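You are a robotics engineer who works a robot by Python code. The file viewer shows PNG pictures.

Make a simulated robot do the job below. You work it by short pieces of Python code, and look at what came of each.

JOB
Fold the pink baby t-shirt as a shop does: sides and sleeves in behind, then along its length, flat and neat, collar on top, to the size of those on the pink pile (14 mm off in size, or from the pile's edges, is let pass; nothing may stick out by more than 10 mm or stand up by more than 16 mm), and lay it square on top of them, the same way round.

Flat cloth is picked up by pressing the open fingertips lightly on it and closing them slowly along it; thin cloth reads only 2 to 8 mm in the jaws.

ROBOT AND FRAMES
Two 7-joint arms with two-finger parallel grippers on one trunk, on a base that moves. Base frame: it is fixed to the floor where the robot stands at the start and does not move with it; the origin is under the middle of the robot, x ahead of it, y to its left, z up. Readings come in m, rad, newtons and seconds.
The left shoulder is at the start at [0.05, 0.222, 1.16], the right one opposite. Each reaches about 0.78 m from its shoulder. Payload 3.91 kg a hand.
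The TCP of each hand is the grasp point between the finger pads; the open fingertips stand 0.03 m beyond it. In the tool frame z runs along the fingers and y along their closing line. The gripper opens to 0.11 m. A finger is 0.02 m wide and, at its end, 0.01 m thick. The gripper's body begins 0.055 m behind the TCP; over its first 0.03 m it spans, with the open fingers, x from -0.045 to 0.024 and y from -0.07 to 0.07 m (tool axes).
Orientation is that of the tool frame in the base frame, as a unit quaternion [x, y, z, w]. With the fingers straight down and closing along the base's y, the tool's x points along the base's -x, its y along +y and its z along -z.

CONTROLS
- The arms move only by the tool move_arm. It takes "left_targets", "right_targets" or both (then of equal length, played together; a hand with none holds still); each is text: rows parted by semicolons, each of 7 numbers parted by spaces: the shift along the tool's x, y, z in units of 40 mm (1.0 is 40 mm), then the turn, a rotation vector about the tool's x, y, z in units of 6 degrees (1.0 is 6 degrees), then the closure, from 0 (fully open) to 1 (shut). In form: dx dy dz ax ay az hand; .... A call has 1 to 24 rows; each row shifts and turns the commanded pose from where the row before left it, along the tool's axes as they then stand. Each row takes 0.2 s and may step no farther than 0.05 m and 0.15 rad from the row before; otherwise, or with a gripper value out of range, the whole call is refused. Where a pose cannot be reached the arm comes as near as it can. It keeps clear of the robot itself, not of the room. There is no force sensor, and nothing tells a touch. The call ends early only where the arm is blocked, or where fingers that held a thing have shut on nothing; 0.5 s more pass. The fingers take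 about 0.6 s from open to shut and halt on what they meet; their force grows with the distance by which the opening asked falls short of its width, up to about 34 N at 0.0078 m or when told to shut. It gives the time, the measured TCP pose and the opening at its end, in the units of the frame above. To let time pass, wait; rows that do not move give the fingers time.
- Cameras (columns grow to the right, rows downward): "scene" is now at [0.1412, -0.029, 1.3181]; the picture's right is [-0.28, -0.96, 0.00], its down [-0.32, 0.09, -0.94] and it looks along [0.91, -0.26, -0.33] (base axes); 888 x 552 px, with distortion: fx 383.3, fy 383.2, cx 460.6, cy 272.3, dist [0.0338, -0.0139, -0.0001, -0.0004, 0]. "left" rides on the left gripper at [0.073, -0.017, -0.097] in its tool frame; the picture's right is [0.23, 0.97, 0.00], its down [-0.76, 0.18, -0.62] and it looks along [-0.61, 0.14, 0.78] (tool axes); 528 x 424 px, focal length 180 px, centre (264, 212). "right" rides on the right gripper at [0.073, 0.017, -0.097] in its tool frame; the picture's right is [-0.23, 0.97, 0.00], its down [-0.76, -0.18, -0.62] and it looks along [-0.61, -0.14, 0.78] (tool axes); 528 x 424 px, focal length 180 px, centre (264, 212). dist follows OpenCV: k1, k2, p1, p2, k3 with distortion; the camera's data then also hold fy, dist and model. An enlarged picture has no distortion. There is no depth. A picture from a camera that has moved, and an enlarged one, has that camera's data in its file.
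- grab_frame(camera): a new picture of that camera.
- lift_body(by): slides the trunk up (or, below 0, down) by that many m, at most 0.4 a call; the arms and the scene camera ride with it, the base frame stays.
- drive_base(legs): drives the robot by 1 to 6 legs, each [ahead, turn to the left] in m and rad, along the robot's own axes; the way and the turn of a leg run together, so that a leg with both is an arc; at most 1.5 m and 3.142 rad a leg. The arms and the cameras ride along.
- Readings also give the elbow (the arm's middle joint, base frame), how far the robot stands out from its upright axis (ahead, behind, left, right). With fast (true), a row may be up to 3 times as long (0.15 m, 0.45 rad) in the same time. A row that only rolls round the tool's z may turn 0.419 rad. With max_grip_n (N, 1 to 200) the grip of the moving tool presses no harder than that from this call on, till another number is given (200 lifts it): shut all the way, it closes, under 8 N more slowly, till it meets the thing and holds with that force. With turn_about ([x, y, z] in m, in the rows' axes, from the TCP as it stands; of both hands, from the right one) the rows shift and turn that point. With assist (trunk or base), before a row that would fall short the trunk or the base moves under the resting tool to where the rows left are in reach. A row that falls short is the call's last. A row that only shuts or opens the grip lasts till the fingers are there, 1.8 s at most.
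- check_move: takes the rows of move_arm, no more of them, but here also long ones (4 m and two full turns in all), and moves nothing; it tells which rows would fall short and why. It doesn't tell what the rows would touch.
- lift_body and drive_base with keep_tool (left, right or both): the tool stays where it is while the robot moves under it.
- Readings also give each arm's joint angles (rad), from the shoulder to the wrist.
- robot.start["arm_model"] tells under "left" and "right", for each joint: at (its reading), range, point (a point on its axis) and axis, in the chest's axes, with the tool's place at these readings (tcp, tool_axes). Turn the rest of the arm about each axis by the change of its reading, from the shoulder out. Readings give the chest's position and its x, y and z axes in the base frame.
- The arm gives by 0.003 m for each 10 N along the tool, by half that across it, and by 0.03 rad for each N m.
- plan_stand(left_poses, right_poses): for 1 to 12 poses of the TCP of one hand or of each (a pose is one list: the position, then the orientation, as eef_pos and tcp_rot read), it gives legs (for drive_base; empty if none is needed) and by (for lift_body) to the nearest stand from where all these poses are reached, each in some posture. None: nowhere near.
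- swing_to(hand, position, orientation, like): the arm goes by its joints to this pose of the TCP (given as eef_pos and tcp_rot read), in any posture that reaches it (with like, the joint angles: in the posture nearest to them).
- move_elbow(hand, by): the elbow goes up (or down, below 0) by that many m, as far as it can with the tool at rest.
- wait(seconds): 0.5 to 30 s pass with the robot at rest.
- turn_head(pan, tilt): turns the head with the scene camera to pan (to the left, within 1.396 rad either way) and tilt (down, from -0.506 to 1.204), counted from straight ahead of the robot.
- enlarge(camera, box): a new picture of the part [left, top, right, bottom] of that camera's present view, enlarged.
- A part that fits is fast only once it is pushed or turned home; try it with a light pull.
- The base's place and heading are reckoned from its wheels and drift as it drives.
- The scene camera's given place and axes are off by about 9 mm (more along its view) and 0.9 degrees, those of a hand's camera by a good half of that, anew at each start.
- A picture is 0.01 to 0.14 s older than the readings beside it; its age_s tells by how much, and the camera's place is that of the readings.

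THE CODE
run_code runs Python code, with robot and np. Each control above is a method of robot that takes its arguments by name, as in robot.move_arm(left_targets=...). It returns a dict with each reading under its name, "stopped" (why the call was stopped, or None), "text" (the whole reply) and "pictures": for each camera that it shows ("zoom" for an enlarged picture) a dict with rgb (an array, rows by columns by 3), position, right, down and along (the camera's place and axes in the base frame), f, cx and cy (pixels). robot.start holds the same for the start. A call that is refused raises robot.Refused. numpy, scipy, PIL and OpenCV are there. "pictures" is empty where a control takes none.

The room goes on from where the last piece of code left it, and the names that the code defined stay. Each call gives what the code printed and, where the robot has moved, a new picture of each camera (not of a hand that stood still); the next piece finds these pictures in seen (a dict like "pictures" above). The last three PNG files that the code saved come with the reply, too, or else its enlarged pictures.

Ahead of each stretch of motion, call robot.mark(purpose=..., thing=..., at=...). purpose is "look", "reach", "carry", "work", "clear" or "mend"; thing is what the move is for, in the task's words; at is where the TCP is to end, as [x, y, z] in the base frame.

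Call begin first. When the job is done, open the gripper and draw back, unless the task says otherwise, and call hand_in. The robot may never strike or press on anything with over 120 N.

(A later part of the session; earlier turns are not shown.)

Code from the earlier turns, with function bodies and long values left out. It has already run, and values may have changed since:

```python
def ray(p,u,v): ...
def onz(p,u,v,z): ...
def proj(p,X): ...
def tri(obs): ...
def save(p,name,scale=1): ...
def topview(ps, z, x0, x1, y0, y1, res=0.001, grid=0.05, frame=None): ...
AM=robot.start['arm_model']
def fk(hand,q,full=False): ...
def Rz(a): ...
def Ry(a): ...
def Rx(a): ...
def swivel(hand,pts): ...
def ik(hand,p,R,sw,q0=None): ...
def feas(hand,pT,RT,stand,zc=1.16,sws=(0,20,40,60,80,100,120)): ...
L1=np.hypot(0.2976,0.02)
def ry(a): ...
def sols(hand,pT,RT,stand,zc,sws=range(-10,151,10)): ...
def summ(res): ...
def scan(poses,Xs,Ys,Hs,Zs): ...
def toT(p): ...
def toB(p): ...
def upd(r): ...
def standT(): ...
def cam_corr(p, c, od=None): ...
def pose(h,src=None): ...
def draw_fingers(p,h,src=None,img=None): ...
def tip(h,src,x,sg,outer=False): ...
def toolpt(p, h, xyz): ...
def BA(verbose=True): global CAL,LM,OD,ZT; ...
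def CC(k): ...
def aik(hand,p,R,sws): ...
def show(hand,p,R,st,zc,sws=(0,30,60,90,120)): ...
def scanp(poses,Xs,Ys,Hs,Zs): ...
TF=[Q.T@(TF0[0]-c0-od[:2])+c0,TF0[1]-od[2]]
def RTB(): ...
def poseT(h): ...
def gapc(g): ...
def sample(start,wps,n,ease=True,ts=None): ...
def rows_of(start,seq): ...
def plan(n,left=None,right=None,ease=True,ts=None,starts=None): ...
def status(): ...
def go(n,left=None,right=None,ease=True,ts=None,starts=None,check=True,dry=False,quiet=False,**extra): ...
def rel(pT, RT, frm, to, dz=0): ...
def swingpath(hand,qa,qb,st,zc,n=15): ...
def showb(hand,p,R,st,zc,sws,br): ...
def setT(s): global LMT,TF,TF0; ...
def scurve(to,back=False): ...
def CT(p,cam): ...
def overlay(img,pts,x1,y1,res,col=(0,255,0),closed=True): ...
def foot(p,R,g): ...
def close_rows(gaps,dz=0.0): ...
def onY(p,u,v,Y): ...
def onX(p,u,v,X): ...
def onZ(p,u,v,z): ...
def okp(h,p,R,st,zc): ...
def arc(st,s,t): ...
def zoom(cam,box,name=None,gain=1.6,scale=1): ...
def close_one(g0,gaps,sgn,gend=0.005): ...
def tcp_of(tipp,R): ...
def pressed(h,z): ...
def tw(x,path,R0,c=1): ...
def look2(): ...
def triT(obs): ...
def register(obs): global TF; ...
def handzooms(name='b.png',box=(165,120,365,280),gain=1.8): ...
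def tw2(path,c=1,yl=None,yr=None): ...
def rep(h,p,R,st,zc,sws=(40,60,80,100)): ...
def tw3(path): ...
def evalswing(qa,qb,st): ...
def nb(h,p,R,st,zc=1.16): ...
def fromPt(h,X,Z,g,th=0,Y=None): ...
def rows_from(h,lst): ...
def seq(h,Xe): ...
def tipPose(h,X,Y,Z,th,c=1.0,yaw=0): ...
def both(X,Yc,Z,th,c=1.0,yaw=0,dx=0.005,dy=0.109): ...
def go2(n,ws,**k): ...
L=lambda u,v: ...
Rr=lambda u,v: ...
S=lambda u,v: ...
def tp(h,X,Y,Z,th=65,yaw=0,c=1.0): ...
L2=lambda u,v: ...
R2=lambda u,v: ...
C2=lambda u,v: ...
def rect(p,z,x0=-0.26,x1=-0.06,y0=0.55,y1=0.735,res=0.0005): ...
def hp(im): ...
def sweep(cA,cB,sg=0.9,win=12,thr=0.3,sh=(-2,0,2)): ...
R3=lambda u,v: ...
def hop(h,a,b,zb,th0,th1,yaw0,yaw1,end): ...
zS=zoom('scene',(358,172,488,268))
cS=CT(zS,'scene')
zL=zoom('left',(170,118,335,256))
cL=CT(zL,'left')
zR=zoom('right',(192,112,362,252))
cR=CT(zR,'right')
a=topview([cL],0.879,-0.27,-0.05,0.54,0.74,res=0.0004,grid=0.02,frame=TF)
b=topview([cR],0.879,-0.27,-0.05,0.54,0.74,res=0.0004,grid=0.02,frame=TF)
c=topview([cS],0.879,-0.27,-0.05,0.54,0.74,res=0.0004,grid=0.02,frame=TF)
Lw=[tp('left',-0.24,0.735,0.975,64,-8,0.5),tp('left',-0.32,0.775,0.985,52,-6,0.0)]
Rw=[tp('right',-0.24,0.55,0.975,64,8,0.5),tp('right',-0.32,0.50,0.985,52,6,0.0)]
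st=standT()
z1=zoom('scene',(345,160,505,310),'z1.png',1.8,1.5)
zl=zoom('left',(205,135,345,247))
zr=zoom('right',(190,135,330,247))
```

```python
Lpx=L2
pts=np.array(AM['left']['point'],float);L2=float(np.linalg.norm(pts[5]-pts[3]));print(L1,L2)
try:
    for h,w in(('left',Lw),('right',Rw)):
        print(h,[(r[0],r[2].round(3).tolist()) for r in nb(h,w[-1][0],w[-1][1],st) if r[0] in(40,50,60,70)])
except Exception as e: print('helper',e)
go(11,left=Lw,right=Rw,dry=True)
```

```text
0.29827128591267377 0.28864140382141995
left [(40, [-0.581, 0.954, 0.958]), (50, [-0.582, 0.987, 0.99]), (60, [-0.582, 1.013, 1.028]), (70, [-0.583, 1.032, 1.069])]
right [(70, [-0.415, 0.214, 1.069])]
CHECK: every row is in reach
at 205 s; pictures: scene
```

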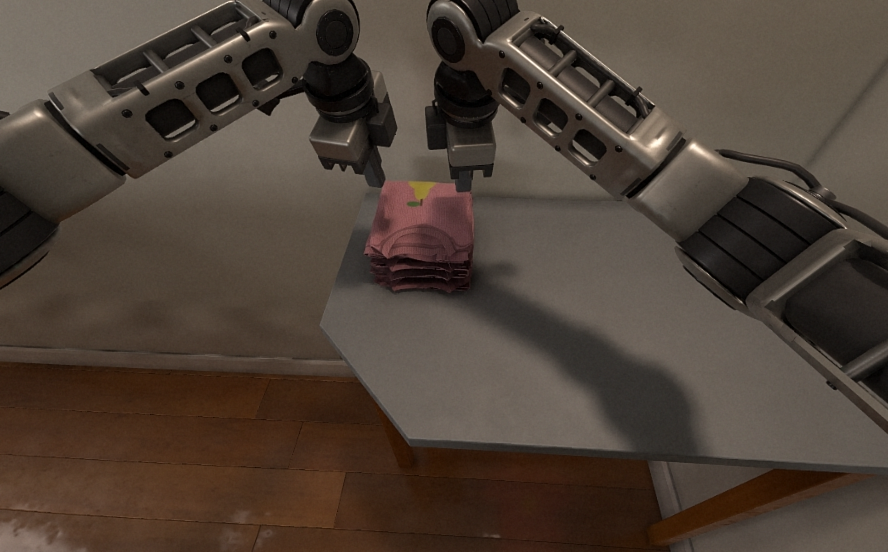

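```python
Rw=[tp('right',-0.225,0.545,0.972,64,13,0.5),tp('right',-0.285,0.49,0.98,52,18,0.0)]
print([(r[0],r[2].round(3).tolist(),r[1][5].round(2)) for r in nb('right',Rw[-1][0],Rw[-1][1],st) if r[0] in(40,50,60,70)])
robot.mark(purpose='clear',thing='pink baby t-shirt',at=[float(v) for v in toB(Rw[-1][0])])
r=go(11,left=Lw,right=Rw)
z1=zoom('scene',(345,160,505,310),'z1.png',1.8,1.5)
zl=zoom('left',(195,135,345,255));zr=zoom('right',(200,135,350,255))
save(np.hstack([np.clip(zl['rgb']*1.7,0,255),np.clip(zr['rgb']*1.7,0,255)]).astype(np.uint8),'b.png',1.3)
```

```text
[(40, [-0.472, 0.243, 0.959], np.float64(-1.91)), (50, [-0.459, 0.214, 0.991], np.float64(-1.83)), (60, [-0.448, 0.191, 1.027], np.float64(-1.73)), (70, [-0.439, 0.174, 1.068], np.float64(-1.62))]
["left joints allow a turn about the tool's z of: [2.618, -4.189]", "right joints allow a turn about the tool's z of: [4.014, -3.316]"]
stand [-0.743  0.555  5.983] zc 1.1615 out [0.5, 0.29, 0.53, 0.46] t 207.7
left [-0.3385  0.7767  1.0086] z [ 0.613 -0.066 -0.787] y [ 0.783 -0.082  0.617] gap 0.1101 E [-0.58   1.042  1.094] sw 76 [ 1.117  1.012 -1.084  2.363  0.894 -1.464 -0.532]
right [-0.3026  0.4836  1.0034] z [ 0.592  0.193 -0.782] y [-0.744 -0.241 -0.623] gap 0.1101 E [-0.455  0.197  1.013] sw 56 [ 0.878  0.639 -0.862  2.3    0.665 -1.756 -0.621]
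at 208 s; pictures: scene, right, left, z1.png, b.png
```

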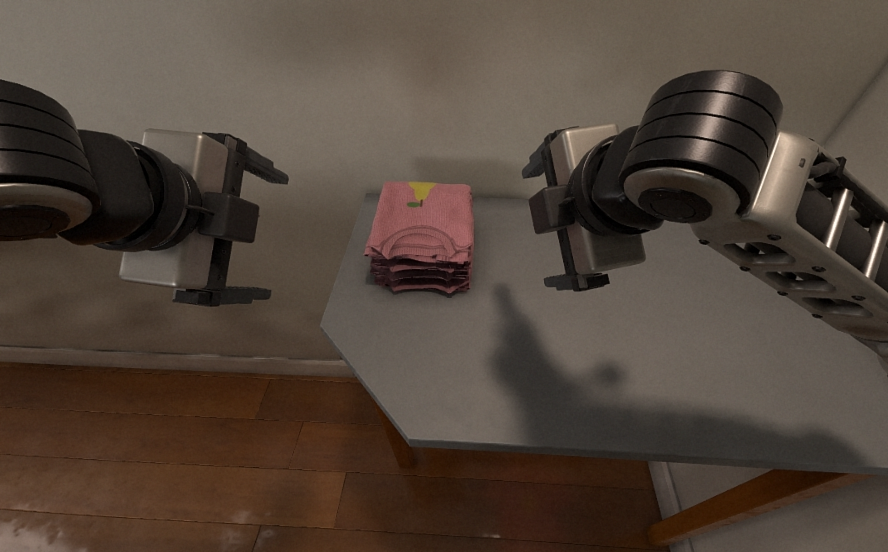

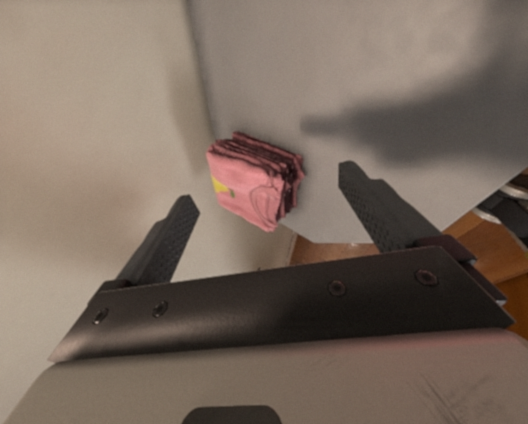

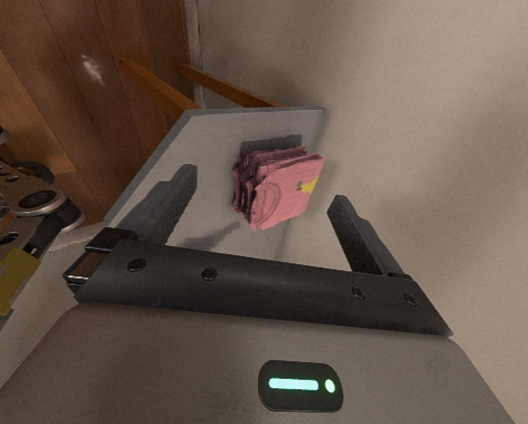

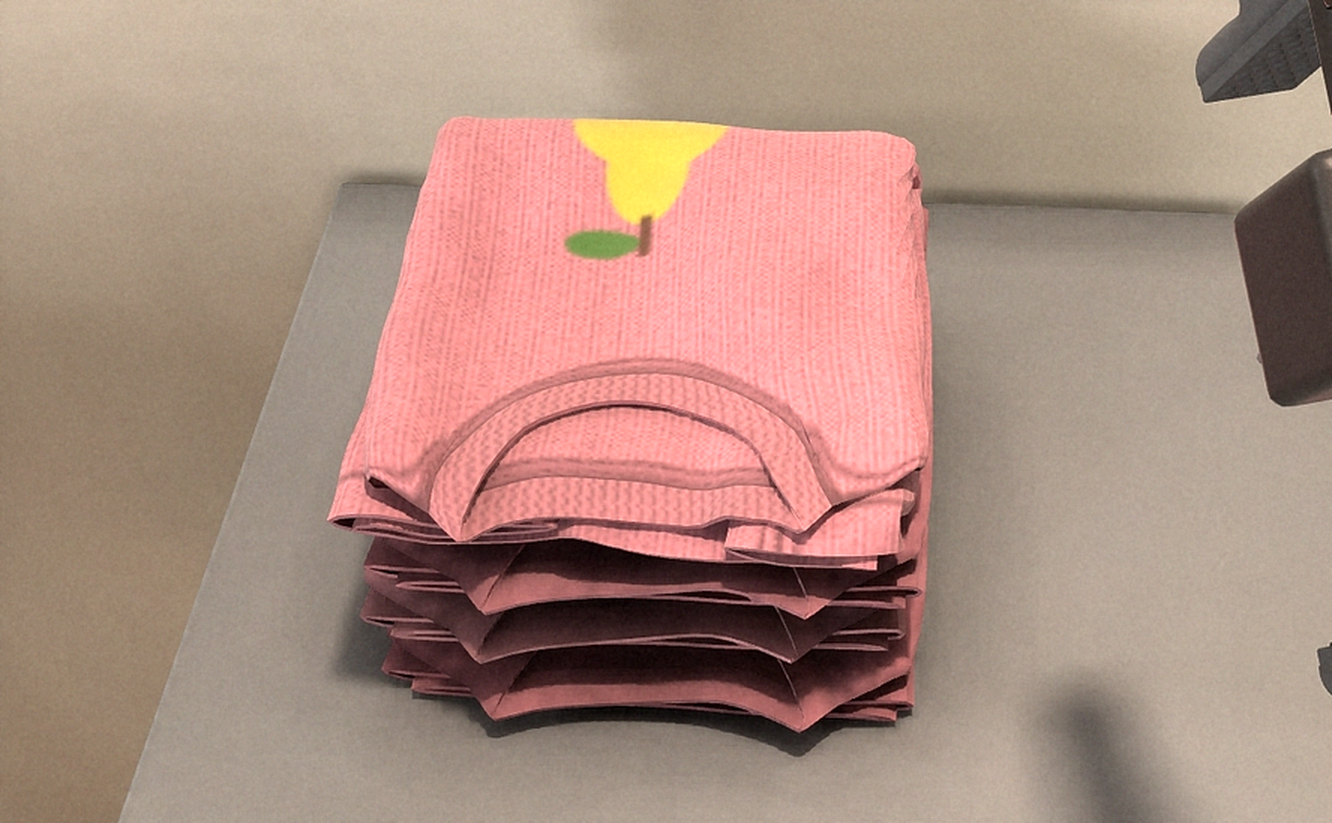

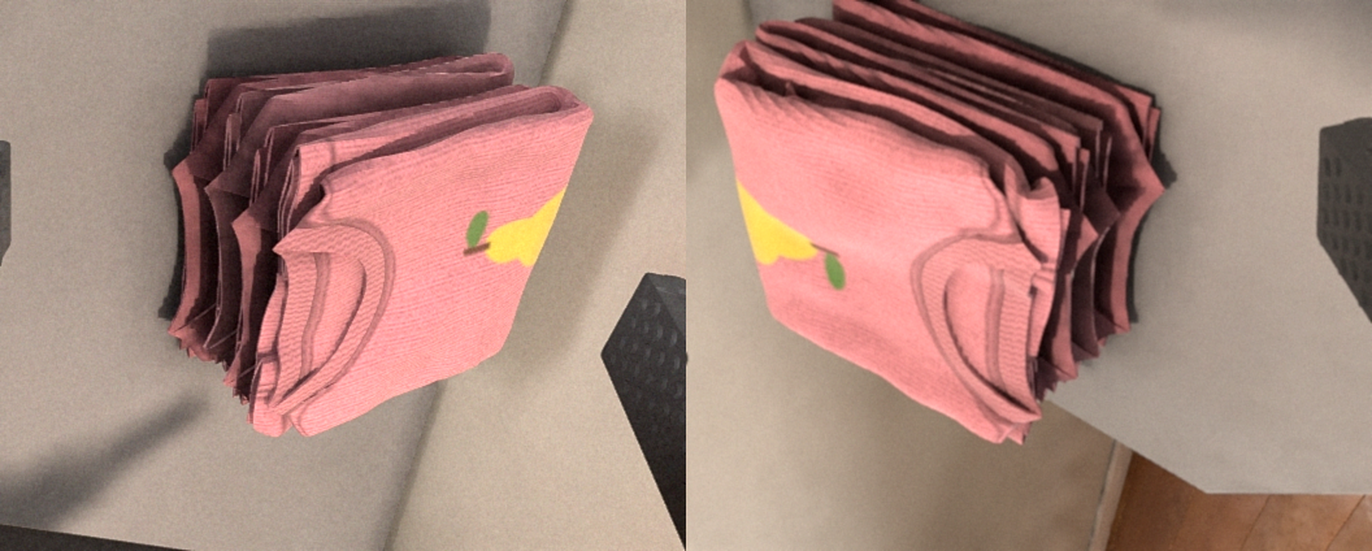

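```python
cl=CT(zl,'left');cr=CT(zr,'right')
for u,v in((310,434),(345,420),(380,403),(410,390),(440,380),(470,367),(497,353)):
    print('right edge seen from left',[onY(*L(u,v),Y).round(4).tolist() for Y in(0.572,0.577)])
for u,v in((778,318),(820,342),(860,365),(900,391),(950,417),(1000,442)):
    print('left edge seen from right',[onY(*Rr(u,v),Y).round(4).tolist() for Y in(0.711,0.706)])
c1=CT(z1,'scene')
print('pile collar tips',onZ(*S(487,614),0.8504).round(4),onZ(*S(808,617),0.8537).round(4))
```

```text
right edge seen from left [[-0.2149, 0.572, 0.8841], [-0.2183, 0.577, 0.8874]]
right edge seen from left [[-0.1945, 0.572, 0.8854], [-0.1982, 0.577, 0.8887]]
right edge seen from left [[-0.1717, 0.572, 0.8852], [-0.1758, 0.577, 0.8885]]
right edge seen from left [[-0.1518, 0.572, 0.8859], [-0.1562, 0.577, 0.8891]]
right edge seen from left [[-0.1324, 0.572, 0.8883], [-0.1372, 0.577, 0.8915]]
right edge seen from left [[-0.1105, 0.572, 0.8891], [-0.1156, 0.577, 0.8922]]
right edge seen from left [[-0.0884, 0.572, 0.8885], [-0.0939, 0.577, 0.8916]]
left edge seen from right [[-0.0941, 0.711, 0.8882], [-0.0981, 0.706, 0.891]]
left edge seen from right [[-0.1224, 0.711, 0.8868], [-0.126, 0.706, 0.8896]]
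left edge seen from right [[-0.1483, 0.711, 0.8857], [-0.1514, 0.706, 0.8885]]
left edge seen from right [[-0.1742, 0.711, 0.8859], [-0.1769, 0.706, 0.8887]]
left edge seen from right [[-0.2026, 0.711, 0.8833], [-0.2049, 0.706, 0.8861]]
left edge seen from right [[-0.2293, 0.711, 0.8804], [-0.2312, 0.706, 0.8833]]
pile collar tips [-0.2465  0.677   0.8504] [-0.2457  0.5931  0.8537]
at 208 s; pictures: none, as the robot has not moved
```

Request:
hand_in()

```text
Handed in.
```

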